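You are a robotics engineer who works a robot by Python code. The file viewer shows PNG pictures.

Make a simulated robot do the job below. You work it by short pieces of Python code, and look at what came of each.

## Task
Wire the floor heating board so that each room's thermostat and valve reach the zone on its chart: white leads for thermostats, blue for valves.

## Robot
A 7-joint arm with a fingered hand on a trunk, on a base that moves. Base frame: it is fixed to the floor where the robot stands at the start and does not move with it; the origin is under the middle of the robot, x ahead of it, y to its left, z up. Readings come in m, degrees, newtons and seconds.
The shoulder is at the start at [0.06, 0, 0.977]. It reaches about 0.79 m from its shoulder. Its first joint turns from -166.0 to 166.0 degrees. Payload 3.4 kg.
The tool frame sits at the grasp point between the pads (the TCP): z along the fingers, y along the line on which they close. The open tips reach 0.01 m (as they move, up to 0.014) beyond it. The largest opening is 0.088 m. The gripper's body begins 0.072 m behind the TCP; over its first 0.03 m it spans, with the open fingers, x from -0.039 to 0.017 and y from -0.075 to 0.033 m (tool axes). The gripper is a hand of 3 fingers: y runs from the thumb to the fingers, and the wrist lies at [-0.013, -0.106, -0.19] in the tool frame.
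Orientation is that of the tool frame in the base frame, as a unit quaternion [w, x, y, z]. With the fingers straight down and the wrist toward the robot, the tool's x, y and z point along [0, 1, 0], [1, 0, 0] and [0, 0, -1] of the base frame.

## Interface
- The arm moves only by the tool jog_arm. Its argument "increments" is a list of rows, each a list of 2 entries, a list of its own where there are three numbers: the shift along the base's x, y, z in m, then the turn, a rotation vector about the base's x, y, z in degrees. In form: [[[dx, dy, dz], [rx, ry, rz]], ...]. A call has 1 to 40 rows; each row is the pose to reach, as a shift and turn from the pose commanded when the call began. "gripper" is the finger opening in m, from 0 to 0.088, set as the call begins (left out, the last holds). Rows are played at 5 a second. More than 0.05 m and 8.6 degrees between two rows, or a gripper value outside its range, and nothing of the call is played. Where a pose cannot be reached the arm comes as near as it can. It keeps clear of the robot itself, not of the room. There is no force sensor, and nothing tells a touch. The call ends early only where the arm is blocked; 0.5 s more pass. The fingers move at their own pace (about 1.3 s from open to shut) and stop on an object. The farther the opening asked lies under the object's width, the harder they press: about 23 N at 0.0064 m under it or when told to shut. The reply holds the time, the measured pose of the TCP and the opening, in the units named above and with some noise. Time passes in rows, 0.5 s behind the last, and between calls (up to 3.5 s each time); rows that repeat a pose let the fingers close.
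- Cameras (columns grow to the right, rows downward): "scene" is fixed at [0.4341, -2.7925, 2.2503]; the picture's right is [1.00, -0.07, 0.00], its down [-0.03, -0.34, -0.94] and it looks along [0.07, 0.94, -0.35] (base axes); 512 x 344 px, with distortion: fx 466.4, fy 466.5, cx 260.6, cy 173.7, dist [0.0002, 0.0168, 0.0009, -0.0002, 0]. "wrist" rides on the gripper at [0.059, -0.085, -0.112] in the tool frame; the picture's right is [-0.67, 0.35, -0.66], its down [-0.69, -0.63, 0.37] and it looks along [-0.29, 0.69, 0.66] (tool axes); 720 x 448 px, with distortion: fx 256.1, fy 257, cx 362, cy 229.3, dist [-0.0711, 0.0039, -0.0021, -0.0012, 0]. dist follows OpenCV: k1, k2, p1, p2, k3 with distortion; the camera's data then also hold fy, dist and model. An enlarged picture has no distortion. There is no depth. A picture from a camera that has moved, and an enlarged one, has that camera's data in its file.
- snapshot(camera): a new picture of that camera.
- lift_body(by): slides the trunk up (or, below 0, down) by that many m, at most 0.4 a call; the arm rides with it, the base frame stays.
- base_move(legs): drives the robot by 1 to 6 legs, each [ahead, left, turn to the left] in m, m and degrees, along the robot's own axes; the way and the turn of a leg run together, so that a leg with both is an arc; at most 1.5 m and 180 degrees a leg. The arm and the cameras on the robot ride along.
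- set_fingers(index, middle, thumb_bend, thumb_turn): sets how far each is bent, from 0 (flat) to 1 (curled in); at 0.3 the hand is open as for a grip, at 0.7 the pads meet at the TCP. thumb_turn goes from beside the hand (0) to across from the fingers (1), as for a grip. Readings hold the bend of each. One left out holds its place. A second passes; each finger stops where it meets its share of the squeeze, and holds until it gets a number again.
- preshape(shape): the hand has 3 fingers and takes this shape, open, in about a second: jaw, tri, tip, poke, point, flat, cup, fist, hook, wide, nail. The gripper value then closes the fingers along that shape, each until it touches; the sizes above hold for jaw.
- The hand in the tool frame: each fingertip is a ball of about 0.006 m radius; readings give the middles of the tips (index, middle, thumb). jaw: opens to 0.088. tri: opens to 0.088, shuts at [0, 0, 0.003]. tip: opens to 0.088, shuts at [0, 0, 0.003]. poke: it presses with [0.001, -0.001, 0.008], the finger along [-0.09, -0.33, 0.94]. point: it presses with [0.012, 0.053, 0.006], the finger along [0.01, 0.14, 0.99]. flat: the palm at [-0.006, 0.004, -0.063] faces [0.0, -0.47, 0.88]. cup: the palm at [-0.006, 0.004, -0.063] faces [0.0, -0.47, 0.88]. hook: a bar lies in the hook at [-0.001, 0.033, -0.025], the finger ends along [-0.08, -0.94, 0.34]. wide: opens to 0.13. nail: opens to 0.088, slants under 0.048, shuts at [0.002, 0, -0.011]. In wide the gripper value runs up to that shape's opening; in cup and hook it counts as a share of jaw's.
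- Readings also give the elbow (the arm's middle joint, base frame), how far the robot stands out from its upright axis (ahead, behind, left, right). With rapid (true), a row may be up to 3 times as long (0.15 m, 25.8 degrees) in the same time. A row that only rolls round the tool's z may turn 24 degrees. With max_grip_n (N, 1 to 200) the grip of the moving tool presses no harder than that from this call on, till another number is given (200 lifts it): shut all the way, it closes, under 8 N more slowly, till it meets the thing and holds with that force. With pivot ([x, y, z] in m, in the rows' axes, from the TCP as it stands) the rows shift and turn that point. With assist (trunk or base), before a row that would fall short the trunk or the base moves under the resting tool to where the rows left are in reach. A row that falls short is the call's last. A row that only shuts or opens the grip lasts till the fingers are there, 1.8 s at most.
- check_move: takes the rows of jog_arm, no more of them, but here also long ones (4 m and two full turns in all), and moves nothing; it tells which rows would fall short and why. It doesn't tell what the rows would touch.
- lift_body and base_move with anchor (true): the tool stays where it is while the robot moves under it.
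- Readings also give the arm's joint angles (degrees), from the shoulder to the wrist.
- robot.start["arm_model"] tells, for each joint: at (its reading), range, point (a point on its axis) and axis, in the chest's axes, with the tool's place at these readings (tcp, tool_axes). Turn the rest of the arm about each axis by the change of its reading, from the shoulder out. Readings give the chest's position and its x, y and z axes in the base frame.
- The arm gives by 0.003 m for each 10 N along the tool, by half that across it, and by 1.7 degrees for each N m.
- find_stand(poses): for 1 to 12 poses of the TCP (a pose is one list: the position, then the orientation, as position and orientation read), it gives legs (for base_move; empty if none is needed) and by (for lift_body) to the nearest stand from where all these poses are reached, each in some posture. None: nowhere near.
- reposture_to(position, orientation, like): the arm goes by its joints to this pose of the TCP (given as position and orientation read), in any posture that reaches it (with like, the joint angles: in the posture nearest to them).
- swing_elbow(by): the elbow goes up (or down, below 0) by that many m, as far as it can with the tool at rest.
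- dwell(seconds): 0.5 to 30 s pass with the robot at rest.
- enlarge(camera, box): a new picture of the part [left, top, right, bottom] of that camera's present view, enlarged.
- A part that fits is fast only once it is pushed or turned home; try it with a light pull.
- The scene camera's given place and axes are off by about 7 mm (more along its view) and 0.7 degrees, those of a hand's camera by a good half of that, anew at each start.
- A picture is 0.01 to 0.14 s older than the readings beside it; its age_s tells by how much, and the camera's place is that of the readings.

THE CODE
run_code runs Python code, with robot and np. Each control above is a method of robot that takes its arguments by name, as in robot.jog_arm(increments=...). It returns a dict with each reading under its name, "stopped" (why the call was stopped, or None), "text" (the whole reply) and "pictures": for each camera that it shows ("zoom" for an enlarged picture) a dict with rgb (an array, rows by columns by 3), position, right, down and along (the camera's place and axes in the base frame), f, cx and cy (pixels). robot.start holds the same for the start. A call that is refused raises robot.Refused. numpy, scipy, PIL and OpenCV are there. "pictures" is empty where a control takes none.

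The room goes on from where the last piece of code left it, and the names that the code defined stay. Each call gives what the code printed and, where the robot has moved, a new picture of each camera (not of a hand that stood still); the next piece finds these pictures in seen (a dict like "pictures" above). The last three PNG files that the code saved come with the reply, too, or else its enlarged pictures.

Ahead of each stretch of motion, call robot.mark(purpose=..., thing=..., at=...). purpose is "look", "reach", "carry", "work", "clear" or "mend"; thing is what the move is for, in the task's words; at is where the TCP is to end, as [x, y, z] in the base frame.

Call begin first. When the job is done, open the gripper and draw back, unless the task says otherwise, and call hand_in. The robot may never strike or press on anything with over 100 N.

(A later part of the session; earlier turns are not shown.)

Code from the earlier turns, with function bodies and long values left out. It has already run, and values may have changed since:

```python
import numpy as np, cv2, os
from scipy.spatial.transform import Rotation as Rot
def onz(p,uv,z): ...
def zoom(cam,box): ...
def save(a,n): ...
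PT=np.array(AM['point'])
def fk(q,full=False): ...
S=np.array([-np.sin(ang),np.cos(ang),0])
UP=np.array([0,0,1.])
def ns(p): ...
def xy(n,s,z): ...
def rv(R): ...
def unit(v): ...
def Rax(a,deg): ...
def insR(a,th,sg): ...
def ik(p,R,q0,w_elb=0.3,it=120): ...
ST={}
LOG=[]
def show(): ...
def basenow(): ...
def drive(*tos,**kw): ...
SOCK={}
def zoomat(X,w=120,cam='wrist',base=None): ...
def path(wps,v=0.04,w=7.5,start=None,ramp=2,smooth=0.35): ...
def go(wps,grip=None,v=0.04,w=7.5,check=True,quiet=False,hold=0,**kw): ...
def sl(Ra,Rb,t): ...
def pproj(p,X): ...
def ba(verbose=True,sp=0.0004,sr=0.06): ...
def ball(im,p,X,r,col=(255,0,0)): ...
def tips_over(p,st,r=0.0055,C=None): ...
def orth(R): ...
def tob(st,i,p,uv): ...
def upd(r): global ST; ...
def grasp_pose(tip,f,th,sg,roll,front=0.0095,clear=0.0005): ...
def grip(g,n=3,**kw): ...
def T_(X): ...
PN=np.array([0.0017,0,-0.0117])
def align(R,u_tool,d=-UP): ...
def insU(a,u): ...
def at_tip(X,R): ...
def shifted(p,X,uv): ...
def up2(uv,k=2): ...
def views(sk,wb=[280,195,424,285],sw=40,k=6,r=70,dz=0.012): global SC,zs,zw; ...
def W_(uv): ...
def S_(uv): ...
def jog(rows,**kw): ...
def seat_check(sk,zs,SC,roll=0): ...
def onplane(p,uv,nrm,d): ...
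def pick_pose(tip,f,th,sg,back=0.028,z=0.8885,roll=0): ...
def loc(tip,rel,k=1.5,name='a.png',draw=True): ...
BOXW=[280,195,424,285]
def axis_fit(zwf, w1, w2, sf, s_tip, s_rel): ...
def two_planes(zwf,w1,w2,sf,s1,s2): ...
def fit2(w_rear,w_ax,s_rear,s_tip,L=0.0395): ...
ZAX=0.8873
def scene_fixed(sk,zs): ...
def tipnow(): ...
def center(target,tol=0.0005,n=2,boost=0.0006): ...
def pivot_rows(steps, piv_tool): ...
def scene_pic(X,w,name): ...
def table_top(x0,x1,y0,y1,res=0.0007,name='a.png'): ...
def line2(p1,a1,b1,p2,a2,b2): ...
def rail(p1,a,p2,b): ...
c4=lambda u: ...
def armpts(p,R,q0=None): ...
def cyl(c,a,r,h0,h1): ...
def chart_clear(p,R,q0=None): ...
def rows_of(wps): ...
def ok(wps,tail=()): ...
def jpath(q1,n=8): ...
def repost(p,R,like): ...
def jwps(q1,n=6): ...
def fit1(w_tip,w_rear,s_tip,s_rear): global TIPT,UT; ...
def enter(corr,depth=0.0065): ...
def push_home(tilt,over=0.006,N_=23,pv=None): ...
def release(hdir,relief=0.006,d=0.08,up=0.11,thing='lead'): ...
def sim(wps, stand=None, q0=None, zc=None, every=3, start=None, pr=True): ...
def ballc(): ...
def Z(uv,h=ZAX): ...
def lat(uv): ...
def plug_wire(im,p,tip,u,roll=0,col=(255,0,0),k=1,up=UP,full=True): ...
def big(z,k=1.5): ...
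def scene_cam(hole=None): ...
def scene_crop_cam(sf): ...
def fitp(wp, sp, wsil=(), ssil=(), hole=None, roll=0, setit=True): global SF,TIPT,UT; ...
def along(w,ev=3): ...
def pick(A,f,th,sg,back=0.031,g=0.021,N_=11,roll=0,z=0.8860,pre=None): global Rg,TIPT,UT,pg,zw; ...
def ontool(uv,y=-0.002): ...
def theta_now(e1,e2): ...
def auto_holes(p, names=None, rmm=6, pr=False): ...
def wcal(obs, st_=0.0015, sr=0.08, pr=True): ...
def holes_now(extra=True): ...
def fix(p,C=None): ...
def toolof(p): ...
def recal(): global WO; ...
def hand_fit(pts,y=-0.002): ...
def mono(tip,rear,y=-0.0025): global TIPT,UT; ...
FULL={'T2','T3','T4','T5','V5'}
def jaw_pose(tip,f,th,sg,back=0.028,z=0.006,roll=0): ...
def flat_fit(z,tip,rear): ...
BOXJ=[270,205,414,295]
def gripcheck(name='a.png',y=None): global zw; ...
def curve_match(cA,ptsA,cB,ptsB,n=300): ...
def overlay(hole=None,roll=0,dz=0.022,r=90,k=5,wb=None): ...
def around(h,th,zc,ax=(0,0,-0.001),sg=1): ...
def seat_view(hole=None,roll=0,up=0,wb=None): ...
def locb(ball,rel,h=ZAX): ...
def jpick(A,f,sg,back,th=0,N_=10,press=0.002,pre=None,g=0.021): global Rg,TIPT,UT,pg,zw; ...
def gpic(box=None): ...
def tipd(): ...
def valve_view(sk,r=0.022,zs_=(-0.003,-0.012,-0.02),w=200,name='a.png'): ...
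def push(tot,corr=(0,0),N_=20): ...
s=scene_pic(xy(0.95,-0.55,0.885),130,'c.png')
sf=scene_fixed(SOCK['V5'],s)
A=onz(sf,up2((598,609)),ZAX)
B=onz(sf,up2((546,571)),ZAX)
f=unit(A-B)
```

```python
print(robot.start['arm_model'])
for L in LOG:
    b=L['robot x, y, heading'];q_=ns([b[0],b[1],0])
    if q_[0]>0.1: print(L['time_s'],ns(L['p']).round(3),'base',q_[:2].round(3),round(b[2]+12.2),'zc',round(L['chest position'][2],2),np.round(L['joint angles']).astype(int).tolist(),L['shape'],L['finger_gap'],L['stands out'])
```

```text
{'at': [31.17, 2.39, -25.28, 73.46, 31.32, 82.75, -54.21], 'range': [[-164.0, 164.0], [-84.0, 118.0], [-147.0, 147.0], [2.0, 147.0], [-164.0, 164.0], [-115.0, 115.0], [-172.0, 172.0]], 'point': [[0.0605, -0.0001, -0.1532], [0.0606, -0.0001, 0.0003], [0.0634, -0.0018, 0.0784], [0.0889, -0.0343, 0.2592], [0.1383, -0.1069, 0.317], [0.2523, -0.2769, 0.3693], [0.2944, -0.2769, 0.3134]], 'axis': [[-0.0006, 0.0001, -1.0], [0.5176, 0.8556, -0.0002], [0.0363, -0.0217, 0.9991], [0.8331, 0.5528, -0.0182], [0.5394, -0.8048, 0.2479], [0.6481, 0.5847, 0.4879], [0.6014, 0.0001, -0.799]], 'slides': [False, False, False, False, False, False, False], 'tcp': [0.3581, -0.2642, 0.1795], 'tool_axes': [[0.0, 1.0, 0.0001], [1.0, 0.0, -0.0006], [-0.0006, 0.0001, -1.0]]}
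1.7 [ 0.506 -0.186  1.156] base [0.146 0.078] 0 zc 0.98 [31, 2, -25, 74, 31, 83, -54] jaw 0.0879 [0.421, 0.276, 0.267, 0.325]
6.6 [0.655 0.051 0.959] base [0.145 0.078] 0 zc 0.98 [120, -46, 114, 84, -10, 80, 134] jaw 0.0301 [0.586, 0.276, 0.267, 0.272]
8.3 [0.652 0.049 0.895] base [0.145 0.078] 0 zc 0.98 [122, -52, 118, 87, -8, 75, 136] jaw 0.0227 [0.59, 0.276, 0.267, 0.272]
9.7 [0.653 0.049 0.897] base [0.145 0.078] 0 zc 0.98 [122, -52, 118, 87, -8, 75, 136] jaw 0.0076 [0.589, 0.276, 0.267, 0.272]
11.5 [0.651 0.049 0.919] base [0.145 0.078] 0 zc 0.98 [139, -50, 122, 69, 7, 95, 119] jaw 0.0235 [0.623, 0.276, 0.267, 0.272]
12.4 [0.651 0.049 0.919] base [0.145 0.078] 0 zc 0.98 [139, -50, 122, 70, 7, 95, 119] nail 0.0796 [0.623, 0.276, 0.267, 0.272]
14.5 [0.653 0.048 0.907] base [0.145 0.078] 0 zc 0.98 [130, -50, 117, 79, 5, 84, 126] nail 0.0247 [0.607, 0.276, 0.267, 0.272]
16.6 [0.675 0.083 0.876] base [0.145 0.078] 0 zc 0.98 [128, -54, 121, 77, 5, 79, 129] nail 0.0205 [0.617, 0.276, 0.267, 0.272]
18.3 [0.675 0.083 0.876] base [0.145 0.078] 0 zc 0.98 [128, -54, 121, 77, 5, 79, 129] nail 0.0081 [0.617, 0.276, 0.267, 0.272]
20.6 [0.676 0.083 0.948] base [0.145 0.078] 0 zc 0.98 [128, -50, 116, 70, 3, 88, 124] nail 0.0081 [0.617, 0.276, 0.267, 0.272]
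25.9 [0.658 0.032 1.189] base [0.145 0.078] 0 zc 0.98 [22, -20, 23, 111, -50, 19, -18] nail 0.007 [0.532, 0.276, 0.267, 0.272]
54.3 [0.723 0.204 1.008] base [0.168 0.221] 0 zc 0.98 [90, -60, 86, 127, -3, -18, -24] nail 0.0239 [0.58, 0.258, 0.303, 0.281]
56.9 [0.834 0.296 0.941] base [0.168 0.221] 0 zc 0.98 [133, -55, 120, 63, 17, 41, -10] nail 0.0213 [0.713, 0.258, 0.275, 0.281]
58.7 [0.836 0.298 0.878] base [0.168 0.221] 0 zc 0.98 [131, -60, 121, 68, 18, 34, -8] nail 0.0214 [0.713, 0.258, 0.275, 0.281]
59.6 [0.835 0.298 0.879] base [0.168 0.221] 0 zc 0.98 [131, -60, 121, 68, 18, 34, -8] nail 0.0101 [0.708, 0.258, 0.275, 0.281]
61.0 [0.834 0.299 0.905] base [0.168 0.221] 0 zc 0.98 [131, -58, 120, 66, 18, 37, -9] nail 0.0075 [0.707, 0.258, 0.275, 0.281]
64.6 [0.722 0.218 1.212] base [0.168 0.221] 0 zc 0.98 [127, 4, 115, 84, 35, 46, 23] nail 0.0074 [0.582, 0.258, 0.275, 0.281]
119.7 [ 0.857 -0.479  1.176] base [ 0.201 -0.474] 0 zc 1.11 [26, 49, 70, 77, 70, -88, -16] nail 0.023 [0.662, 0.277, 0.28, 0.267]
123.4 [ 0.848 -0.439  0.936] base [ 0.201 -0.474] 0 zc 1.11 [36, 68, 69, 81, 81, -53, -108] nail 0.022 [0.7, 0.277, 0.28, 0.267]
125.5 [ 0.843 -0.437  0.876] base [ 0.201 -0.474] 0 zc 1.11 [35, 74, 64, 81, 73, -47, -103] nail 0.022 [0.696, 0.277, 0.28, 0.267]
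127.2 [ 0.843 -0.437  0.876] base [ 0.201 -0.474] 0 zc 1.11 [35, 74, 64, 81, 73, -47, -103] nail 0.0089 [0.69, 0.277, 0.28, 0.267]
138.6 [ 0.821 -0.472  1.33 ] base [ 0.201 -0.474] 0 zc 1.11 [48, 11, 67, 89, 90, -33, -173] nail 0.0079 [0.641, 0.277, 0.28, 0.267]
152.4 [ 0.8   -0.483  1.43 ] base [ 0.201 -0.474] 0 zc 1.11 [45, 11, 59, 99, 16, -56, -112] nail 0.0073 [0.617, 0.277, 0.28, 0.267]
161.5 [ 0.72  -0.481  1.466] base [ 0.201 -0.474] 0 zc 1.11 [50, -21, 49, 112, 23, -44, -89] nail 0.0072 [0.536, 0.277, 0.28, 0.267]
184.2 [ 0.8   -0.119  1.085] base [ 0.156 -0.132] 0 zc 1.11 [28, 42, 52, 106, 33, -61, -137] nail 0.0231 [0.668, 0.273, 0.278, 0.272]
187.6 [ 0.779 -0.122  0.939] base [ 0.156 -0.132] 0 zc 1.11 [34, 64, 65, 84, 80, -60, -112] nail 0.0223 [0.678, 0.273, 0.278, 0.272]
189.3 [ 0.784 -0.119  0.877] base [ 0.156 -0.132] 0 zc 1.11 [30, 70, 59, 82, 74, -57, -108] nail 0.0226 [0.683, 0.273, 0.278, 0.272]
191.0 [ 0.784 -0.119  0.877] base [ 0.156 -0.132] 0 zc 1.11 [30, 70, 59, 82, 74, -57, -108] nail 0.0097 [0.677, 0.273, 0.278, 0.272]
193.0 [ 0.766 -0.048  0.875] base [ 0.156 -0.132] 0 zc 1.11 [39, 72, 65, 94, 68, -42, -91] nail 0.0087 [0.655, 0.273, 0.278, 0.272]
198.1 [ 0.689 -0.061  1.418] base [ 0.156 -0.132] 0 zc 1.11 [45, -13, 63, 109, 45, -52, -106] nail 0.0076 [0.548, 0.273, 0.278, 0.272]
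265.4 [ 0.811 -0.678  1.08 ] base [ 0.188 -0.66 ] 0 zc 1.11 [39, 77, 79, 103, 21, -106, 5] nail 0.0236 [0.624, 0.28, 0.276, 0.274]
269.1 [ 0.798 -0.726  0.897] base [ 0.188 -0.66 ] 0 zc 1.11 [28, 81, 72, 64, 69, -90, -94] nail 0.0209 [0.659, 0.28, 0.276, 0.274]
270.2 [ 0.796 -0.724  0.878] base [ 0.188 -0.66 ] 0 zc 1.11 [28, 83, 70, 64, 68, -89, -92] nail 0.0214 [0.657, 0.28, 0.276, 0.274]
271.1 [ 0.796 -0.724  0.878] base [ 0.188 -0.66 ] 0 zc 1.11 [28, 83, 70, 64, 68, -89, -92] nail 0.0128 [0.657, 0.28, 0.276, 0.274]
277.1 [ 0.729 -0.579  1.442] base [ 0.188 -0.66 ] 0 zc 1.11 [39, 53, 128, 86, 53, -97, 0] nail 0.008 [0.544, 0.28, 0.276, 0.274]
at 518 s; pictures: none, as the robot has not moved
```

```python
def reach(p,R,stand,zc,q0=None):
    Rc=Rax(UP,stand[2]-12.2);pc=xy(stand[0],stand[1],zc)
    q,e,er,ps=ik(Rc.T@(p-pc),Rc.T@R,np.radians(ST['joint angles'] if q0 is None else q0),0.1,120)
    return np.degrees(q).round(0).tolist(),round(e,4),round(er,1),'elb',ns(Rc@ps[3]+pc).round(2).tolist(),'wr',ns(Rc@ps[5]+pc).round(2).tolist()
for th in (12,20,28):
    pg,Rg=pick_pose(A,f,th,-1,0.028,0.886)
    for st in [(0.22,-0.8,0),(0.235,-0.82,0)]:
        print(th,st,reach(pg,Rg,st,1.09,[30,70,70,60,60,-80,0]))
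q=Rot.from_matrix(Rg).as_quat();print(robot.find_stand(poses=[list(pg)+[q[3],q[0],q[1],q[2]]])['text'])
print(np.linalg.norm(PT[3]-PT[1]),np.linalg.norm(PT[5]-PT[3]))
```

```text
12 (0.22, -0.8, 0) ([3.0, 79.0, -4.0, 26.0, 34.0, 43.0, -71.0], np.float64(0.0411), np.float64(2.9), 'elb', [0.54, -0.82, 1.11], 'wr', [0.85, -0.84, 1.06])
12 (0.235, -0.82, 0) ([3.0, 83.0, -3.0, 18.0, 30.0, 47.0, -66.0], np.float64(0.0265), np.float64(1.4), 'elb', [0.56, -0.83, 1.09], 'wr', [0.87, -0.85, 1.06])
20 (0.22, -0.8, 0) ([1.0, 87.0, -18.0, 12.0, 42.0, 44.0, -69.0], np.float64(0.026), np.float64(1.3), 'elb', [0.54, -0.82, 1.07], 'wr', [0.85, -0.83, 1.05])
20 (0.235, -0.82, 0) ([-1.0, 82.0, -14.0, 21.0, 39.0, 41.0, -69.0], np.float64(0.013), np.float64(0.5), 'elb', [0.56, -0.82, 1.09], 'wr', [0.87, -0.84, 1.06])
28 (0.22, -0.8, 0) ([-0.0, 91.0, -30.0, 7.0, 49.0, 40.0, -68.0], np.float64(0.0139), np.float64(0.3), 'elb', [0.54, -0.82, 1.06], 'wr', [0.85, -0.82, 1.05])
28 (0.235, -0.82, 0) ([-2.0, 79.0, -8.0, 27.0, 29.0, 31.0, -71.0], np.float64(0.0), np.float64(0.0), 'elb', [0.56, -0.82, 1.1], 'wr', [0.87, -0.82, 1.05])
legs: [[0.6, -0.525, 0.0]]
by: 0.1
0.26267801582926575 0.31253212634863636
at 518 s; pictures: scene, wrist
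```

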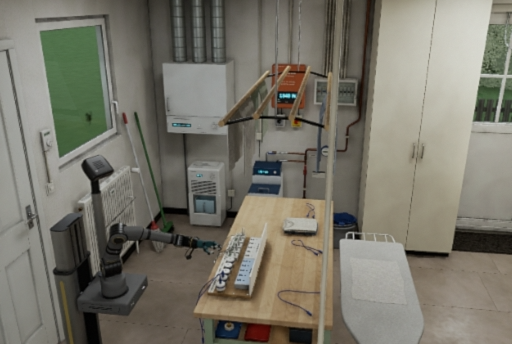

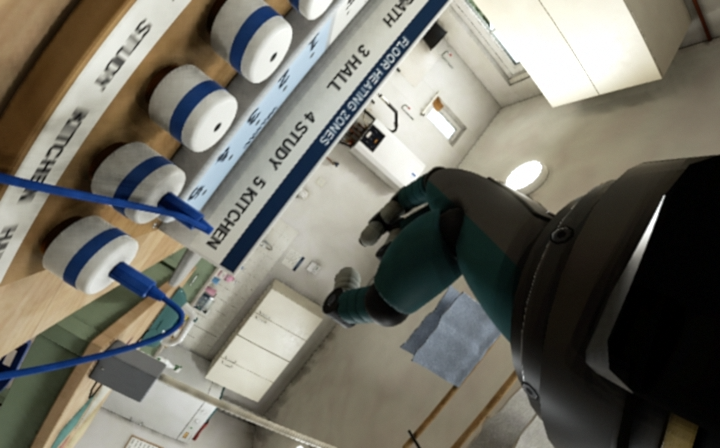

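```python
zp=zoom('scene',[40,230,190,331]);im=cv2.resize(zp['rgb'],None,fx=2,fy=2,interpolation=cv2.INTER_CUBIC);im=np.clip(im*1.6,0,255).astype(np.uint8);save(im,'a.png');print(ST['chest position'],basenow())
```

```text
[-0.2495, -0.5591, 0.9307] (np.float64(-0.12447993632938884), np.float64(-0.6015921171786007), -0.3000000000000007)
at 518 s; pictures: a.png
```

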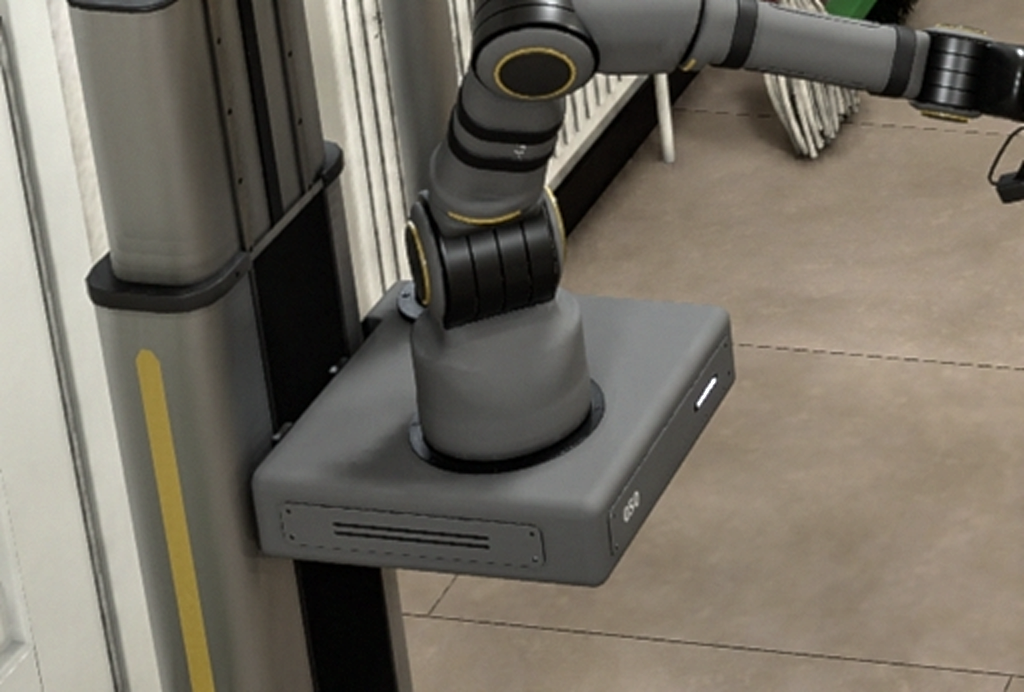

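```python
zpf=fix(zp);b=basenow()
for px in [(610,505),(730,310),(255,478),(507,425)]: print(px,(ns(onz(zpf,up2(px),0.9307-0.153))-[b[0],b[1],0]).round(3))
print(ns(onplane(zpf,up2((603,588)),S,b[1]-0.2))-[b[0],b[1],0])
for th in (35,40,45):
    pg,Rg=pick_pose(A,f,th,-1,0.028,0.886)
    for st,zc in [((0.225,-0.8,0),1.11),((0.235,-0.80,0),1.08)]:
        print(th,st,reach(pg,Rg,st,zc,[30,70,70,60,60,-80,0]))
```

```text
(610, 505) [ 0.189 -0.104  0.778]
(730, 310) [0.182 0.166 0.778]
(255, 478) [-0.093 -0.11   0.778]
(507, 425) [ 0.068 -0.017  0.778]
[ 0.2239 -0.2     0.7778]
35 (0.225, -0.8, 0) ([0.0, 97.0, 102.0, 2.0, 91.0, -35.0, 114.0], np.float64(0.0285), np.float64(3.4), 'elb', [0.55, -0.77, 1.09], 'wr', [0.85, -0.79, 1.04])
35 (0.235, -0.8, 0) ([164.0, -84.0, 147.0, 2.0, 164.0, -76.0, -172.0], np.float64(0.1278), np.float64(52.5), 'elb', [0.55, -0.75, 1.08], 'wr', [0.85, -0.65, 1.13])
40 (0.225, -0.8, 0) ([-159.0, -84.0, -114.0, 41.0, 87.0, -25.0, -172.0], np.float64(0.0588), np.float64(32.5), 'elb', [0.54, -0.86, 1.12], 'wr', [0.84, -0.8, 1.08])
40 (0.235, -0.8, 0) ([164.0, -84.0, 147.0, 2.0, 164.0, -77.0, -172.0], np.float64(0.1302), np.float64(53.4), 'elb', [0.55, -0.75, 1.08], 'wr', [0.85, -0.65, 1.13])
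45 (0.225, -0.8, 0) ([-158.0, -84.0, -19.0, 87.0, 28.0, -83.0, -172.0], np.float64(0.5923), np.float64(58.5), 'elb', [0.53, -0.88, 1.17], 'wr', [0.58, -0.8, 1.46])
45 (0.235, -0.8, 0) ([-164.0, -72.0, -143.0, 54.0, 88.0, -15.0, -172.0], np.float64(0.0045), np.float64(7.4), 'elb', [0.55, -0.85, 1.13], 'wr', [0.83, -0.79, 1.02])
at 518 s; pictures: none, as the robot has not moved
```

```python
for th in (35,42):
    pg,Rg=pick_pose(A,f,th,-1,0.028,0.886);print(th,ns(pg),np.degrees(np.linalg.norm(rv(Rg@ST['R'].T))))
    sim([(xy(0.92,-0.79,1.08),sl(ST['R'],Rg,0.6)),(pg+[0,0,0.04],Rg),(pg,Rg)],stand=(0.235,-0.80,0),zc=1.09,every=2)
```

```text
35 [ 0.9962 -0.8038  0.8774] 49.95226981822203
0 [  50.   25.   72.  106.   41.  -41. -140.] err 0.000 elb [ 0.4  -0.87  1.32] wr [ 0.66 -0.73  1.23]
2 [  45.   32.   68.  101.   51.  -36. -147.] err 0.000 elb [ 0.42 -0.88  1.3 ] wr [ 0.69 -0.74  1.22]
4 [  39.   42.   62.   91.   69.  -30. -161.] err 0.000 elb [ 0.46 -0.89  1.27] wr [ 0.73 -0.76  1.2 ]
6 [  30.   54.   54.   76.   83.  -26. -172.] err 0.002 elb [ 0.5  -0.89  1.23] wr [ 0.78 -0.78  1.16]
8 [  26.   74.   64.   53.   93.  -31. -172.] err 0.017 elb [ 0.54 -0.88  1.15] wr [ 0.84 -0.8   1.11]
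10 [  22.   87.   74.   41.   92.  -33. -172.] err 0.023 elb [ 0.55 -0.87  1.09] wr [ 0.85 -0.81  1.06]
11 [  22.   89.   74.   40.   90.  -32. -172.] err 0.023 elb [ 0.55 -0.87  1.09] wr [ 0.85 -0.81  1.05]
42 [ 0.9969 -0.8045  0.8784] 43.00625878509196
0 [  50.   26.   72.  106.   40.  -42. -140.] err 0.000 elb [ 0.4  -0.87  1.32] wr [ 0.66 -0.73  1.23]
2 [  44.   34.   67.  101.   48.  -38. -145.] err 0.000 elb [ 0.43 -0.89  1.3 ] wr [ 0.69 -0.74  1.21]
4 [  38.   44.   61.   91.   61.  -32. -156.] err 0.000 elb [ 0.47 -0.89  1.27] wr [ 0.73 -0.76  1.18]
6 [  31.   56.   56.   78.   68.  -28. -166.] err 0.000 elb [ 0.5  -0.89  1.22] wr [ 0.78 -0.77  1.14]
8 [  22.   67.   48.   59.   89.  -22. -172.] err 0.008 elb [ 0.54 -0.87  1.17] wr [ 0.83 -0.79  1.09]
10 [  21.   77.   51.   51.   90.  -21. -172.] err 0.012 elb [ 0.55 -0.87  1.13] wr [ 0.84 -0.8   1.04]
11 [  20.   78.   49.   50.   90.  -20. -172.] err 0.011 elb [ 0.55 -0.86  1.12] wr [ 0.84 -0.8   1.03]
at 518 s; pictures: none, as the robot has not moved
```

```python
sk=SOCK['V3'];WO=np.zeros(3)
pg,Rg=pick_pose(A,f,33,-1,0.028,0.886)
robot.mark(purpose='reach',thing='blue lead for valve 3 (STUDY)',at=pg.tolist())
upd(robot.lift_body(by=0.16));drive((0.10,-0.76,0),(0.233,-0.81,0))
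qh=np.array(ST['joint angles'])
def jpath(qs,n=4):
    # waypoints of the tool along a joint-space line
    b=ST['robot x, y, heading'];Rc=Rax(UP,b[2]);q0=np.array(ST['joint angles']);pp,RR=fk(np.radians(q0));pc=ST['p']-Rc@pp;out=[]
    for q1 in qs:
        for t in np.linspace(0,1,n+1)[1:]:
            pp,RR=fk(np.radians(q0+(np.array(q1)-q0)*t));out.append((Rc@pp+pc,Rc@RR))
        q0=np.array(q1,float)
    return out
r_=reach(pg+[0,0,0.05],Rg,basenow(),ST['chest position'][2],[0,75,0,35,20,35,-65]);print(r_)
print(reach(pg,Rg,basenow(),ST['chest position'][2],r_[0]))
w_=jpath([r_[0]])[:-1]+[(pg+[0,0,0.05],Rg)];print([ns(a).round(2) for a,b in w_]);print(ok(w_+[(pg,Rg)]))
sim(w_+[(pg,Rg)])
```

```text
t 523.1 stop None tcp ns [ 0.8658 -0.7947  1.213 ] gap 0.0238 q [51.6, 24.7, 73.4, 107.1, 39.1, -42.5, -139.1] elbow [ 0.39 -0.88  1.32] base [ 0.233 -0.809] -0.1
  tips [[0.0017, 0.0172, -0.0103], [-0.0069, -0.0029, -0.0389], [0.0027, -0.0182, -0.0115]] bend [0.71, 0.93, 0.5, 1.0] out [0.653, 0.275, 0.28, 0.27]
([0.0, 69.0, -1.0, 39.0, 18.0, 26.0, -69.0], np.float64(0.0), np.float64(0.0), 'elb', [0.55, -0.81, 1.15], 'wr', [0.86, -0.81, 1.09])
([1.0, 75.0, 1.0, 37.0, 19.0, 22.0, -72.0], np.float64(0.0), np.float64(0.0), 'elb', [0.55, -0.81, 1.13], 'wr', [0.86, -0.81, 1.04])
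[array([ 0.94, -0.82,  1.16]), array([ 0.99, -0.84,  1.07]), array([ 1.  , -0.83,  0.99]), array([ 1.  , -0.8 ,  0.93])]
(True, 'every row is in reach')
0 [  51.   27.   73.  105.   39.  -41. -139.] err 0.000 elb [ 0.4  -0.89  1.32] wr [ 0.67 -0.75  1.23]
3 [  46.   45.   69.   90.   37.  -30. -136.] err 0.000 elb [ 0.45 -0.92  1.27] wr [ 0.73 -0.8   1.21]
6 [  33.   56.   52.   70.   60.  -12. -148.] err 0.000 elb [ 0.5  -0.91  1.22] wr [ 0.8  -0.84  1.15]
9 [  26.   81.   74.   46.   94.  -33. -172.] err 0.021 elb [ 0.54 -0.89  1.12] wr [ 0.85 -0.82  1.11]
12 [  19.   91.   80.   34.   91.  -35. -172.] err 0.026 elb [ 0.55 -0.86  1.08] wr [ 0.86 -0.81  1.05]
at 523 s; pictures: scene, wrist
```

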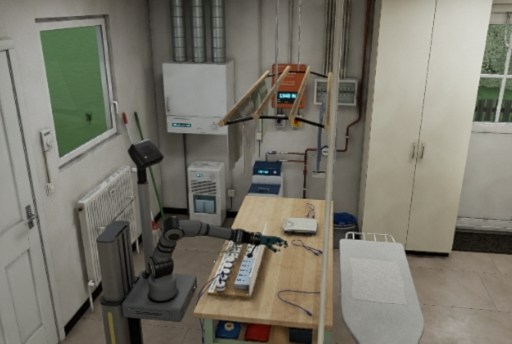

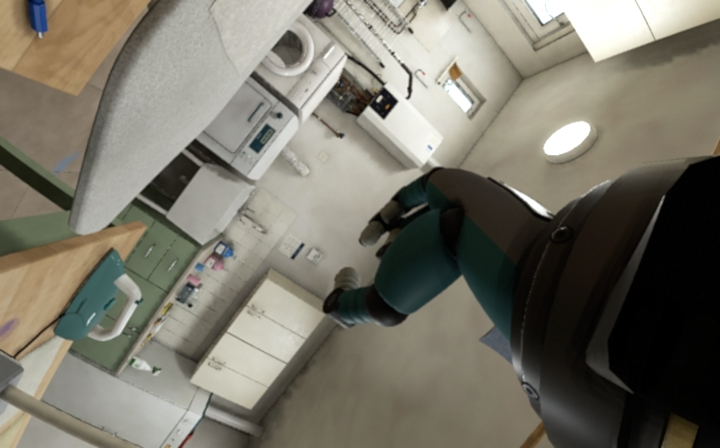

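```python
def repose(p,R,like):
    q=Rot.from_matrix(R).as_quat();r=upd(robot.reposture_to(position=list(map(float,p)),orientation=[q[3],q[0],q[1],q[2]],like=list(map(float,like))));show();return r
repose(pg+[0,0,0.055],Rg,r_[0])
zw=zoomat(A-f*0.02,144);save(plug_wire(big(zw),fix(zw),A,f,0,k=1.5),'a.png');save(big(zw),'b.png')
```

```text
t 525.5 stop None tcp ns [ 0.9959 -0.8033  0.9329] gap 0.0232 q [0.5, 68.8, 0.3, 37.6, 15.6, 26.9, -68.0] elbow [ 0.55 -0.81  1.15] base [ 0.233 -0.809] -0.1
  tips [[0.0017, 0.0172, -0.0103], [-0.0069, -0.0029, -0.0389], [0.0027, -0.0182, -0.0115]] bend [0.71, 0.93, 0.5, 1.0] out [0.792, 0.275, 0.28, 0.27]
at 526 s; pictures: scene, wrist, a.png, b.png
```

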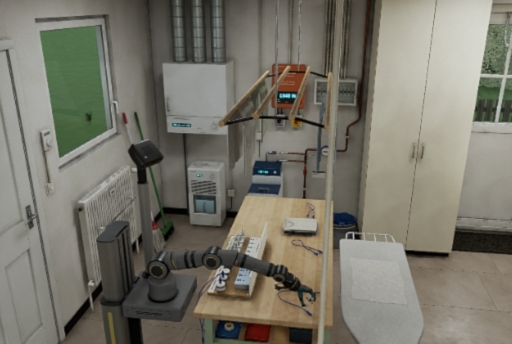

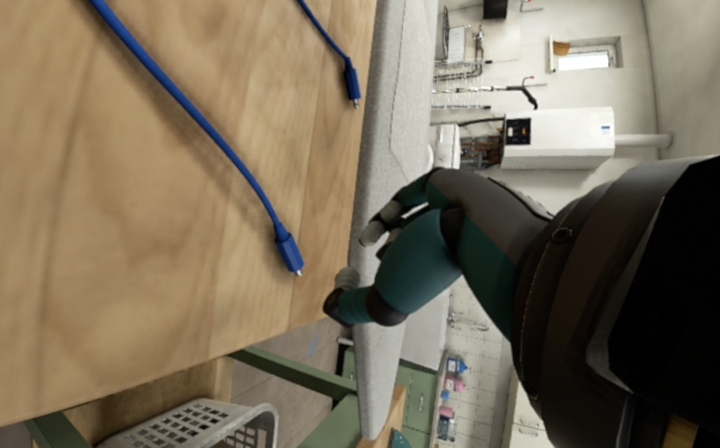

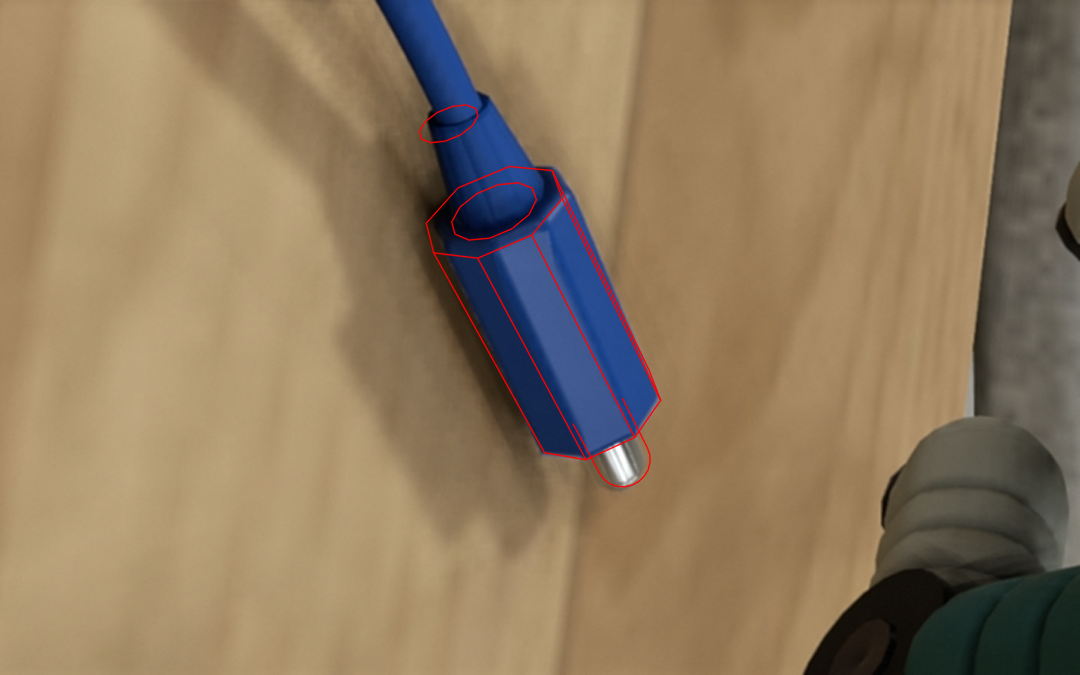

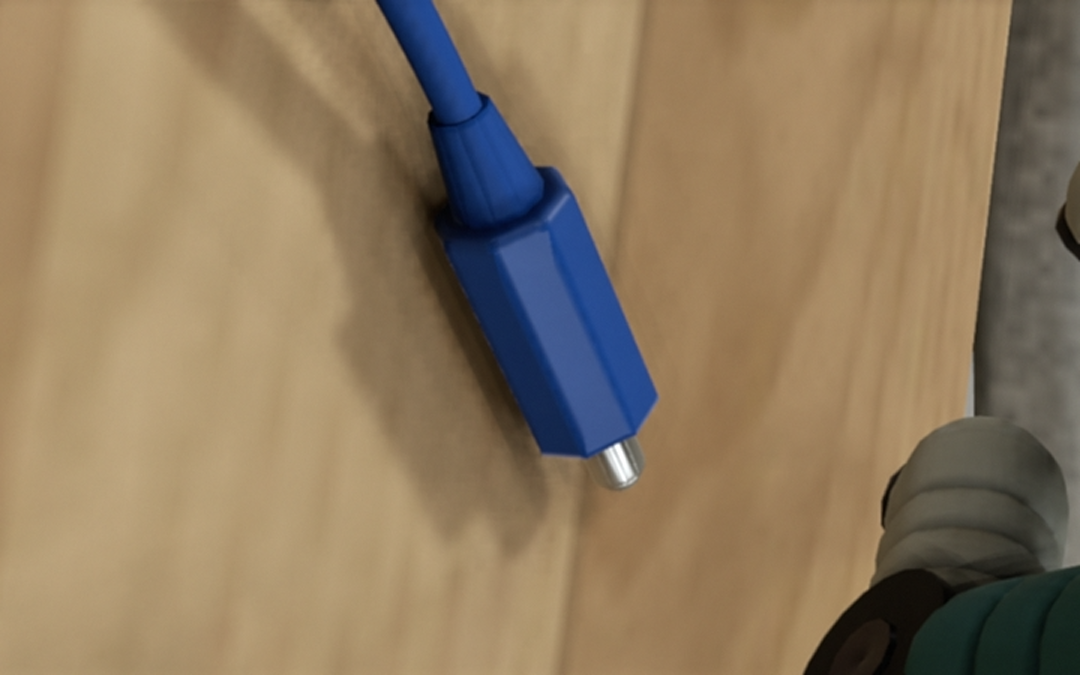

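```python
A,f=locb((617,463),(455,110))
pg,Rg=pick_pose(A,f,33,-1,0.028,0.8852)
rows=path([(pg+[0,0,0.012],Rg)],v=0.022);last=rows[-1]
rows+=[[(np.array(last[0])+[0,0,-d]).tolist(),last[1]] for d in(0.007,0.012)]
print(robot.check_move(increments=rows)['text'])
upd(robot.jog_arm(increments=rows,gripper=0.021));show();print('err',(ns(ST['p']-pg)*1e3).round(1),'pinch z',(ST['p']+ST['R']@PN)[2],'plug in tool',T_(A-f*0.028))
zw=zoom('wrist',BOXJ);save(plug_wire(big(zw),fix(zw),A,f,0,k=1.5),'a.png')
```

```text
tip [ 1.0093 -0.8182  0.8873] len 45.8 f [ 0.6737 -0.739   0.    ]
every row is in reach
fingertips at the last pose, as now bent (base frame): [[0.814, -0.981, 0.884], [0.793, -0.984, 0.912], [0.784, -0.998, 0.884]]
t 527.4 stop None tcp ns [ 0.9948 -0.803   0.8788] gap 0.0213 q [-0.6, 75.1, -0.9, 36.2, 15.3, 21.3, -65.3] elbow [ 0.55 -0.8   1.12] base [ 0.233 -0.809] -0.1
  tips [[0.0025, 0.0164, -0.0108], [-0.0067, -0.0031, -0.0399], [0.0025, -0.0171, -0.0124]] bend [0.71, 0.93, 0.5, 1.0] out [0.793, 0.275, 0.28, 0.27]
err [-0.8  0.2  2.5] pinch z 0.887640254423783 plug in tool [  1.3   0.6 -11. ]
at 527 s; pictures: scene, wrist, a.png
```

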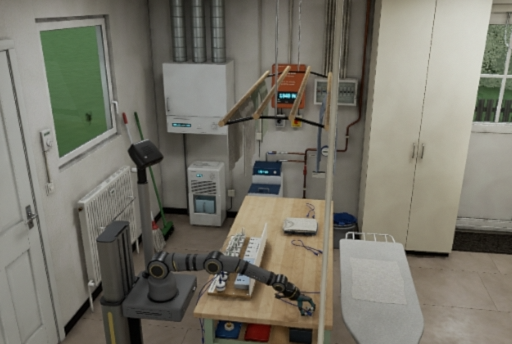

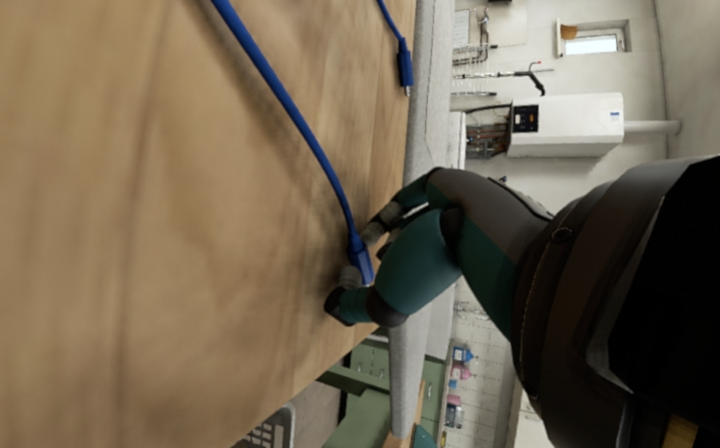

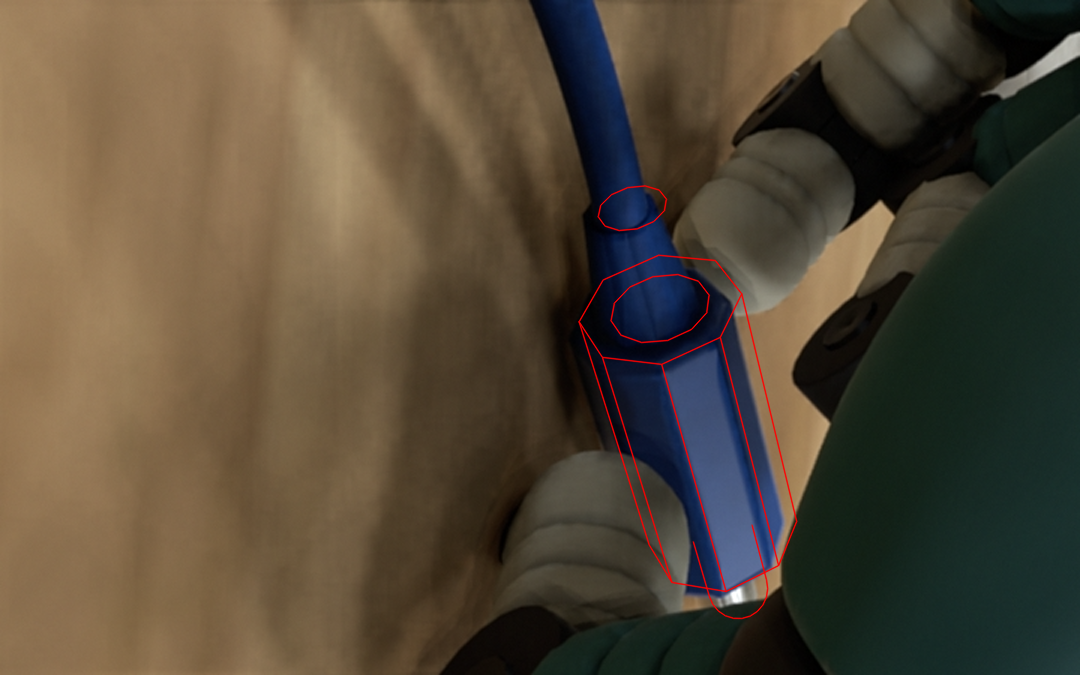

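```python
upd(robot.jog_arm(increments=[[[0,0,-0.001],[0,0,0]]],gripper=0.0,max_grip_n=8));show();print('plug in tool',T_(A-f*0.028))
zw=zoom('wrist',BOXJ);save(plug_wire(big(zw),fix(zw),A,f,0,k=1.5),'a.png');save(big(zw),'b.png')
pg=ST['p'].copy();Rg=ST['R'].copy()
```

```text
t 528.1 stop None tcp ns [ 0.9957 -0.8029  0.8785] gap 0.0144 q [-0.5, 75.1, -0.9, 36.1, 15.3, 21.3, -65.3] elbow [ 0.55 -0.8   1.12] base [ 0.233 -0.809] -0.1
  tips [[0.0023, 0.0105, -0.0106], [-0.0067, -0.0031, -0.0399], [0.0027, -0.0129, -0.0117]] bend [0.73, 0.93, 0.5, 1.0] out [0.793, 0.275, 0.28, 0.27]
plug in tool [  1.5  -0.2 -11.5]
at 528 s; pictures: scene, wrist, a.png, b.png
```

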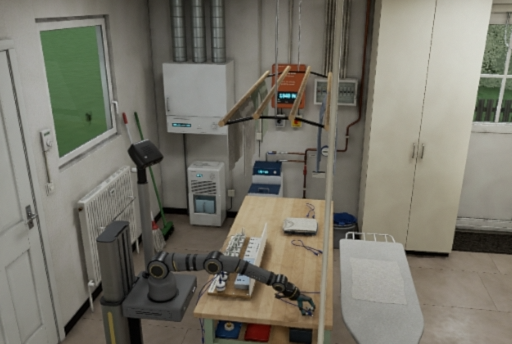

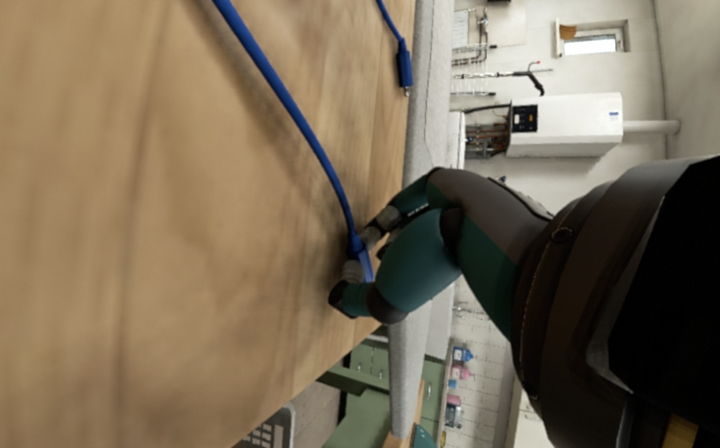

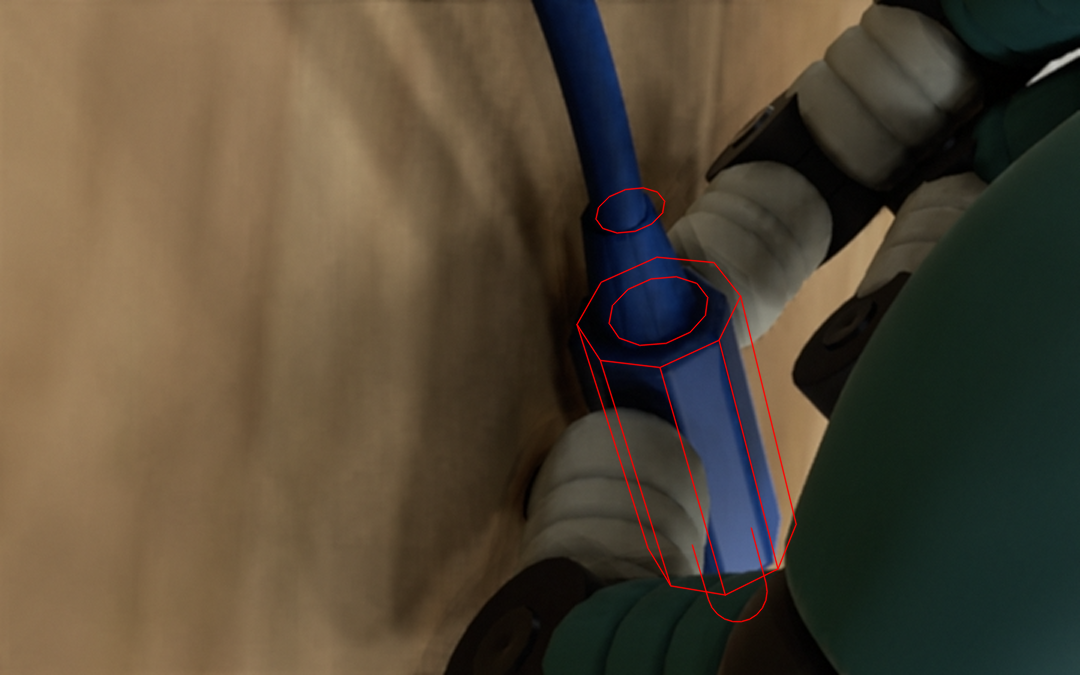

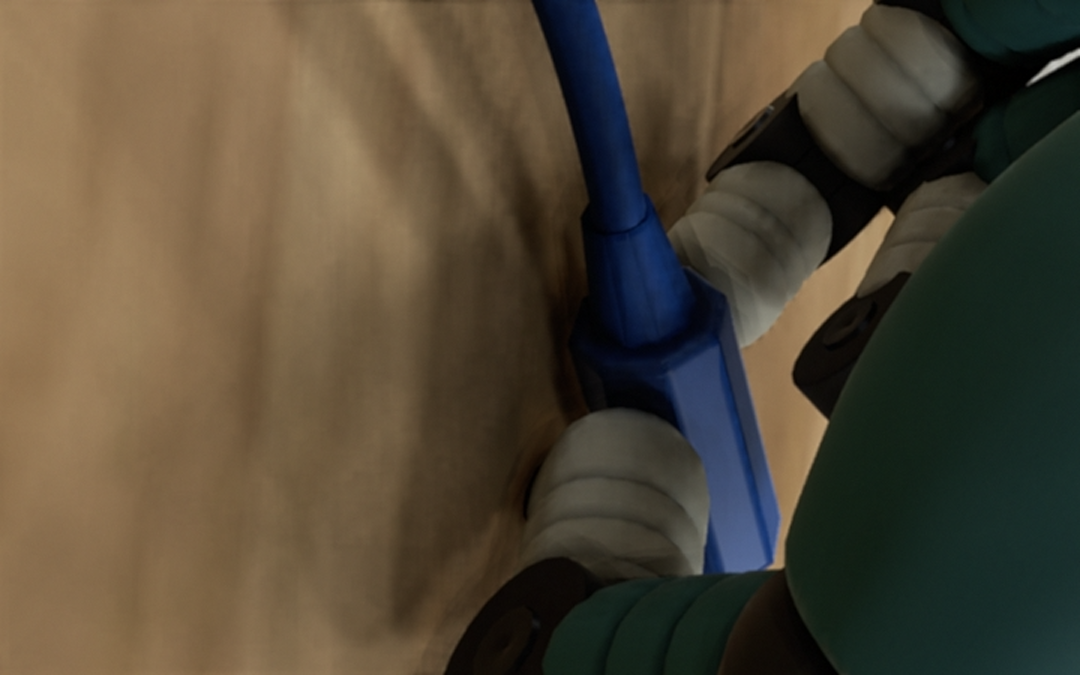

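```python
UT=ST['R'].T@f;TIPT=ST['R'].T@(A-ST['p'])+np.array([0.0005,-0.0007,0.0007]);print(UT,TIPT-UT*0.028)
def gdirs(w,ev=2):
    rows=path(w)
    for i in list(range(0,len(rows),ev))+[len(rows)-1]:
        R_=Rot.from_rotvec(np.radians(rows[i][1])).as_matrix()@ST['R'];g=R_.T@(-UP);out=unit(np.cross(UT,[0,1,0]));out*=np.sign(out[2])
        print(i,ns(ST['p']+rows[i][0]).round(2),'g along',round(g@UT,2),'finger',round(g[1],2),'outward',round(g@out,2))
Ri=insU(5,UT);ph=at_tip(sk+[0,0,0.012],Ri)
Rl=align(insR(-20,33,-1),unit(UT*0.82+np.array([0,0.55,0])))
pl=xy(0.80,-0.72,1.42)
print(reach(pl,Rl,basenow(),1.09,[30,40,60,80,30,-70,20]))
print(reach(ph,Ri,(-0.13,-0.52,0),1.09,[20,60,40,80,30,-60,20]))
w_=[(pg+[0,0,0.015],Rg),(xy(0.96,-0.77,1.02),sl(Rg,Rl,0.2)),(xy(0.89,-0.73,1.22),sl(Rg,Rl,0.65)),(pl,Rl)]
gdirs(w_);print(ok(w_));qe=sim(w_,every=2)
```

```text
[-0.837  -0.0049  0.5472] [ 0.002  -0.0009 -0.0108]
([1.0, 34.0, 76.0, 14.0, 106.0, -96.0, -63.0], np.float64(0.0027), np.float64(0.4), 'elb', [0.45, -0.78, 1.3], 'wr', [0.63, -0.74, 1.55])
([11.0, 51.0, 26.0, 83.0, 74.0, -60.0, 9.0], np.float64(0.0), np.float64(0.0), 'elb', [0.15, -0.55, 1.23], 'wr', [0.4, -0.45, 1.06])
0 [ 1.   -0.8   0.89] g along -0.0 finger -0.0 outward 1.0
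2 [ 0.99 -0.79  0.95] g along 0.12 finger -0.09 outward 0.99
4 [ 0.97 -0.78  1.  ] g along 0.28 finger -0.17 outward 0.95
6 [ 0.95 -0.76  1.05] g along 0.44 finger -0.21 outward 0.87
8 [ 0.94 -0.75  1.09] g along 0.59 finger -0.21 outward 0.78
10 [ 0.92 -0.74  1.13] g along 0.73 finger -0.18 outward 0.66
12 [ 0.91 -0.74  1.17] g along 0.84 finger -0.11 outward 0.53
14 [ 0.89 -0.73  1.21] g along 0.92 finger -0.01 outward 0.4
16 [ 0.87 -0.73  1.26] g along 0.95 finger 0.11 outward 0.27
18 [ 0.85 -0.72  1.31] g along 0.95 finger 0.25 outward 0.16
20 [ 0.83 -0.72  1.36] g along 0.91 finger 0.4 outward 0.07
22 [ 0.8  -0.72  1.41] g along 0.85 finger 0.53 outward 0.01
23 [ 0.8  -0.72  1.42] g along 0.83 finger 0.55 outward 0.0
(True, 'every row is in reach')
0 [ -1.  72.  -1.  39.  15.  22. -65.] err 0.000 elb [ 0.55 -0.81  1.14] wr [ 0.85 -0.81  1.06]
2 [ -3.  61.  -5.  49.  18.  22. -53.] err 0.000 elb [ 0.54 -0.8   1.19] wr [ 0.84 -0.8   1.11]
4 [ -8.  52. -11.  56.  21.  25. -38.] err 0.000 elb [ 0.52 -0.79  1.23] wr [ 0.82 -0.79  1.17]
6 [-12.  45. -17.  60.  23.  28. -23.] err 0.000 elb [ 0.5  -0.77  1.25] wr [ 0.81 -0.78  1.21]
8 [-17.  40. -23.  62.  24.  32.  -7.] err 0.000 elb [ 0.48 -0.77  1.27] wr [ 0.79 -0.78  1.25]
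10 [-22.  36. -29.  63.  25.  36.   8.] err 0.000 elb [ 0.46 -0.76  1.29] wr [ 0.78 -0.77  1.29]
12 [-26.  32. -35.  64.  24.  40.  25.] err 0.000 elb [ 0.45 -0.75  1.3 ] wr [ 0.76 -0.77  1.32]
14 [-31.  29. -40.  63.  23.  45.  41.] err 0.000 elb [ 0.43 -0.75  1.31] wr [ 0.74 -0.76  1.36]
16 [-36.  25. -45.  61.  21.  52.  57.] err 0.000 elb [ 0.42 -0.75  1.32] wr [ 0.72 -0.76  1.4 ]
18 [-39.  23. -49.  55.  19.  61.  74.] err 0.000 elb [ 0.41 -0.75  1.32] wr [ 0.69 -0.75  1.45]
20 [-38.  23. -52.  44.  21.  73.  89.] err 0.000 elb [ 0.41 -0.75  1.32] wr [ 0.66 -0.75  1.5 ]
22 [-26.  29. -50.  21.  29.  89. 104.] err 0.000 elb [ 0.44 -0.77  1.31] wr [ 0.64 -0.74  1.55]
23 [-21.  31. -49.  14.  32.  93. 108.] err 0.002 elb [ 0.45 -0.78  1.3 ] wr [ 0.63 -0.74  1.55]
at 528 s; pictures: scene, wrist
```

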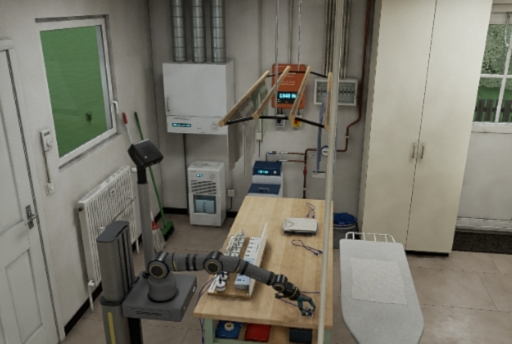

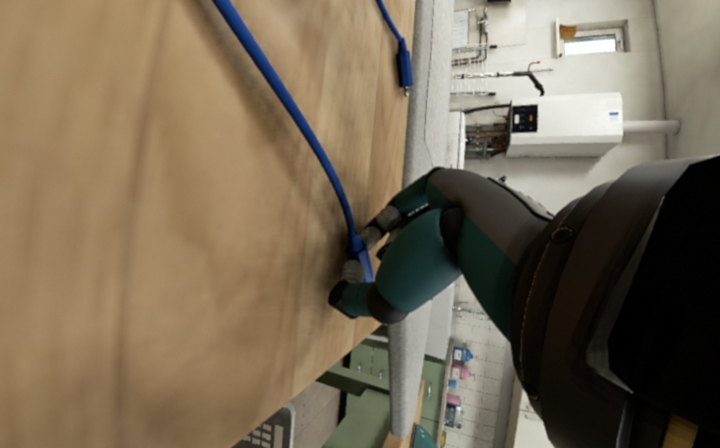

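```python
for h in (5,25):
  Ri=insU(h,UT);ph=at_tip(sk+[0,0,0.012],Ri)
  for st in [(-0.15,-0.75,0),(-0.15,-0.55,0),(-0.1,-0.35,0),(0.0,-0.55,0),(0.05,-0.3,0)]:
    for seed in ([0,50,0,80,-80,60,160],[10,50,20,80,70,-60,10]):
        r_=reach(ph,Ri,st,1.09,seed);print(h,st,r_[0],r_[1])
```

```text
5 (-0.15, -0.75, 0) [-31.0, 79.0, 1.0, 24.0, -68.0, 74.0, 166.0] 0.0
5 (-0.15, -0.75, 0) [-26.0, 81.0, 25.0, 24.0, 88.0, -78.0, -13.0] 0.0
5 (-0.15, -0.55, 0) [-44.0, 69.0, -56.0, 73.0, -21.0, 28.0, 160.0] 0.0
5 (-0.15, -0.55, 0) [-1.0, 54.0, 16.0, 73.0, 85.0, -57.0, 5.0] 0.0
5 (-0.1, -0.35, 0) [58.0, 71.0, 68.0, 90.0, -140.0, 65.0, 170.0] 0.0
5 (-0.1, -0.35, 0) [21.0, 44.0, 10.0, 90.0, 65.0, -37.0, 18.0] 0.0
5 (0.0, -0.55, 0) [50.0, 92.0, 86.0, 118.0, -155.0, 111.0, 172.0] 0.0
5 (0.0, -0.55, 0) [2.0, 30.0, 20.0, 118.0, 77.0, -62.0, 29.0] 0.0
5 (0.05, -0.3, 0) [96.0, 75.0, 79.0, 125.0, -152.0, 68.0, 168.0] 0.0
5 (0.05, -0.3, 0) [37.0, 25.0, 10.0, 125.0, 31.0, -38.0, 47.0] 0.0
25 (-0.15, -0.75, 0) [-32.0, 91.0, 8.0, 2.0, -72.0, 93.0, 165.0] 0.0491
25 (-0.15, -0.75, 0) [-30.0, 88.0, 26.0, 9.0, 90.0, -94.0, -11.0] 0.0498
25 (-0.15, -0.55, 0) [-25.0, 72.0, -27.0, 42.0, -43.0, 67.0, 170.0] 0.0
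25 (-0.15, -0.55, 0) [-8.0, 71.0, 17.0, 42.0, 96.0, -79.0, -3.0] 0.0
25 (-0.1, -0.35, 0) [-28.0, 71.0, -61.0, 76.0, -12.0, 28.0, 155.0] 0.0
25 (-0.1, -0.35, 0) [15.0, 52.0, 12.0, 76.0, 87.0, -57.0, 7.0] 0.0
25 (0.0, -0.55, 0) [-73.0, 74.0, -74.0, 102.0, 5.0, 40.0, 157.0] 0.0
25 (0.0, -0.55, 0) [-6.0, 39.0, 17.0, 102.0, 97.0, -76.0, 26.0] 0.0
25 (0.05, -0.3, 0) [83.0, 84.0, 82.0, 117.0, -150.0, 95.0, 172.0] 0.0
25 (0.05, -0.3, 0) [28.0, 29.0, 10.0, 117.0, 68.0, -50.0, 31.0] 0.0
at 528 s; pictures: none, as the robot has not moved
```

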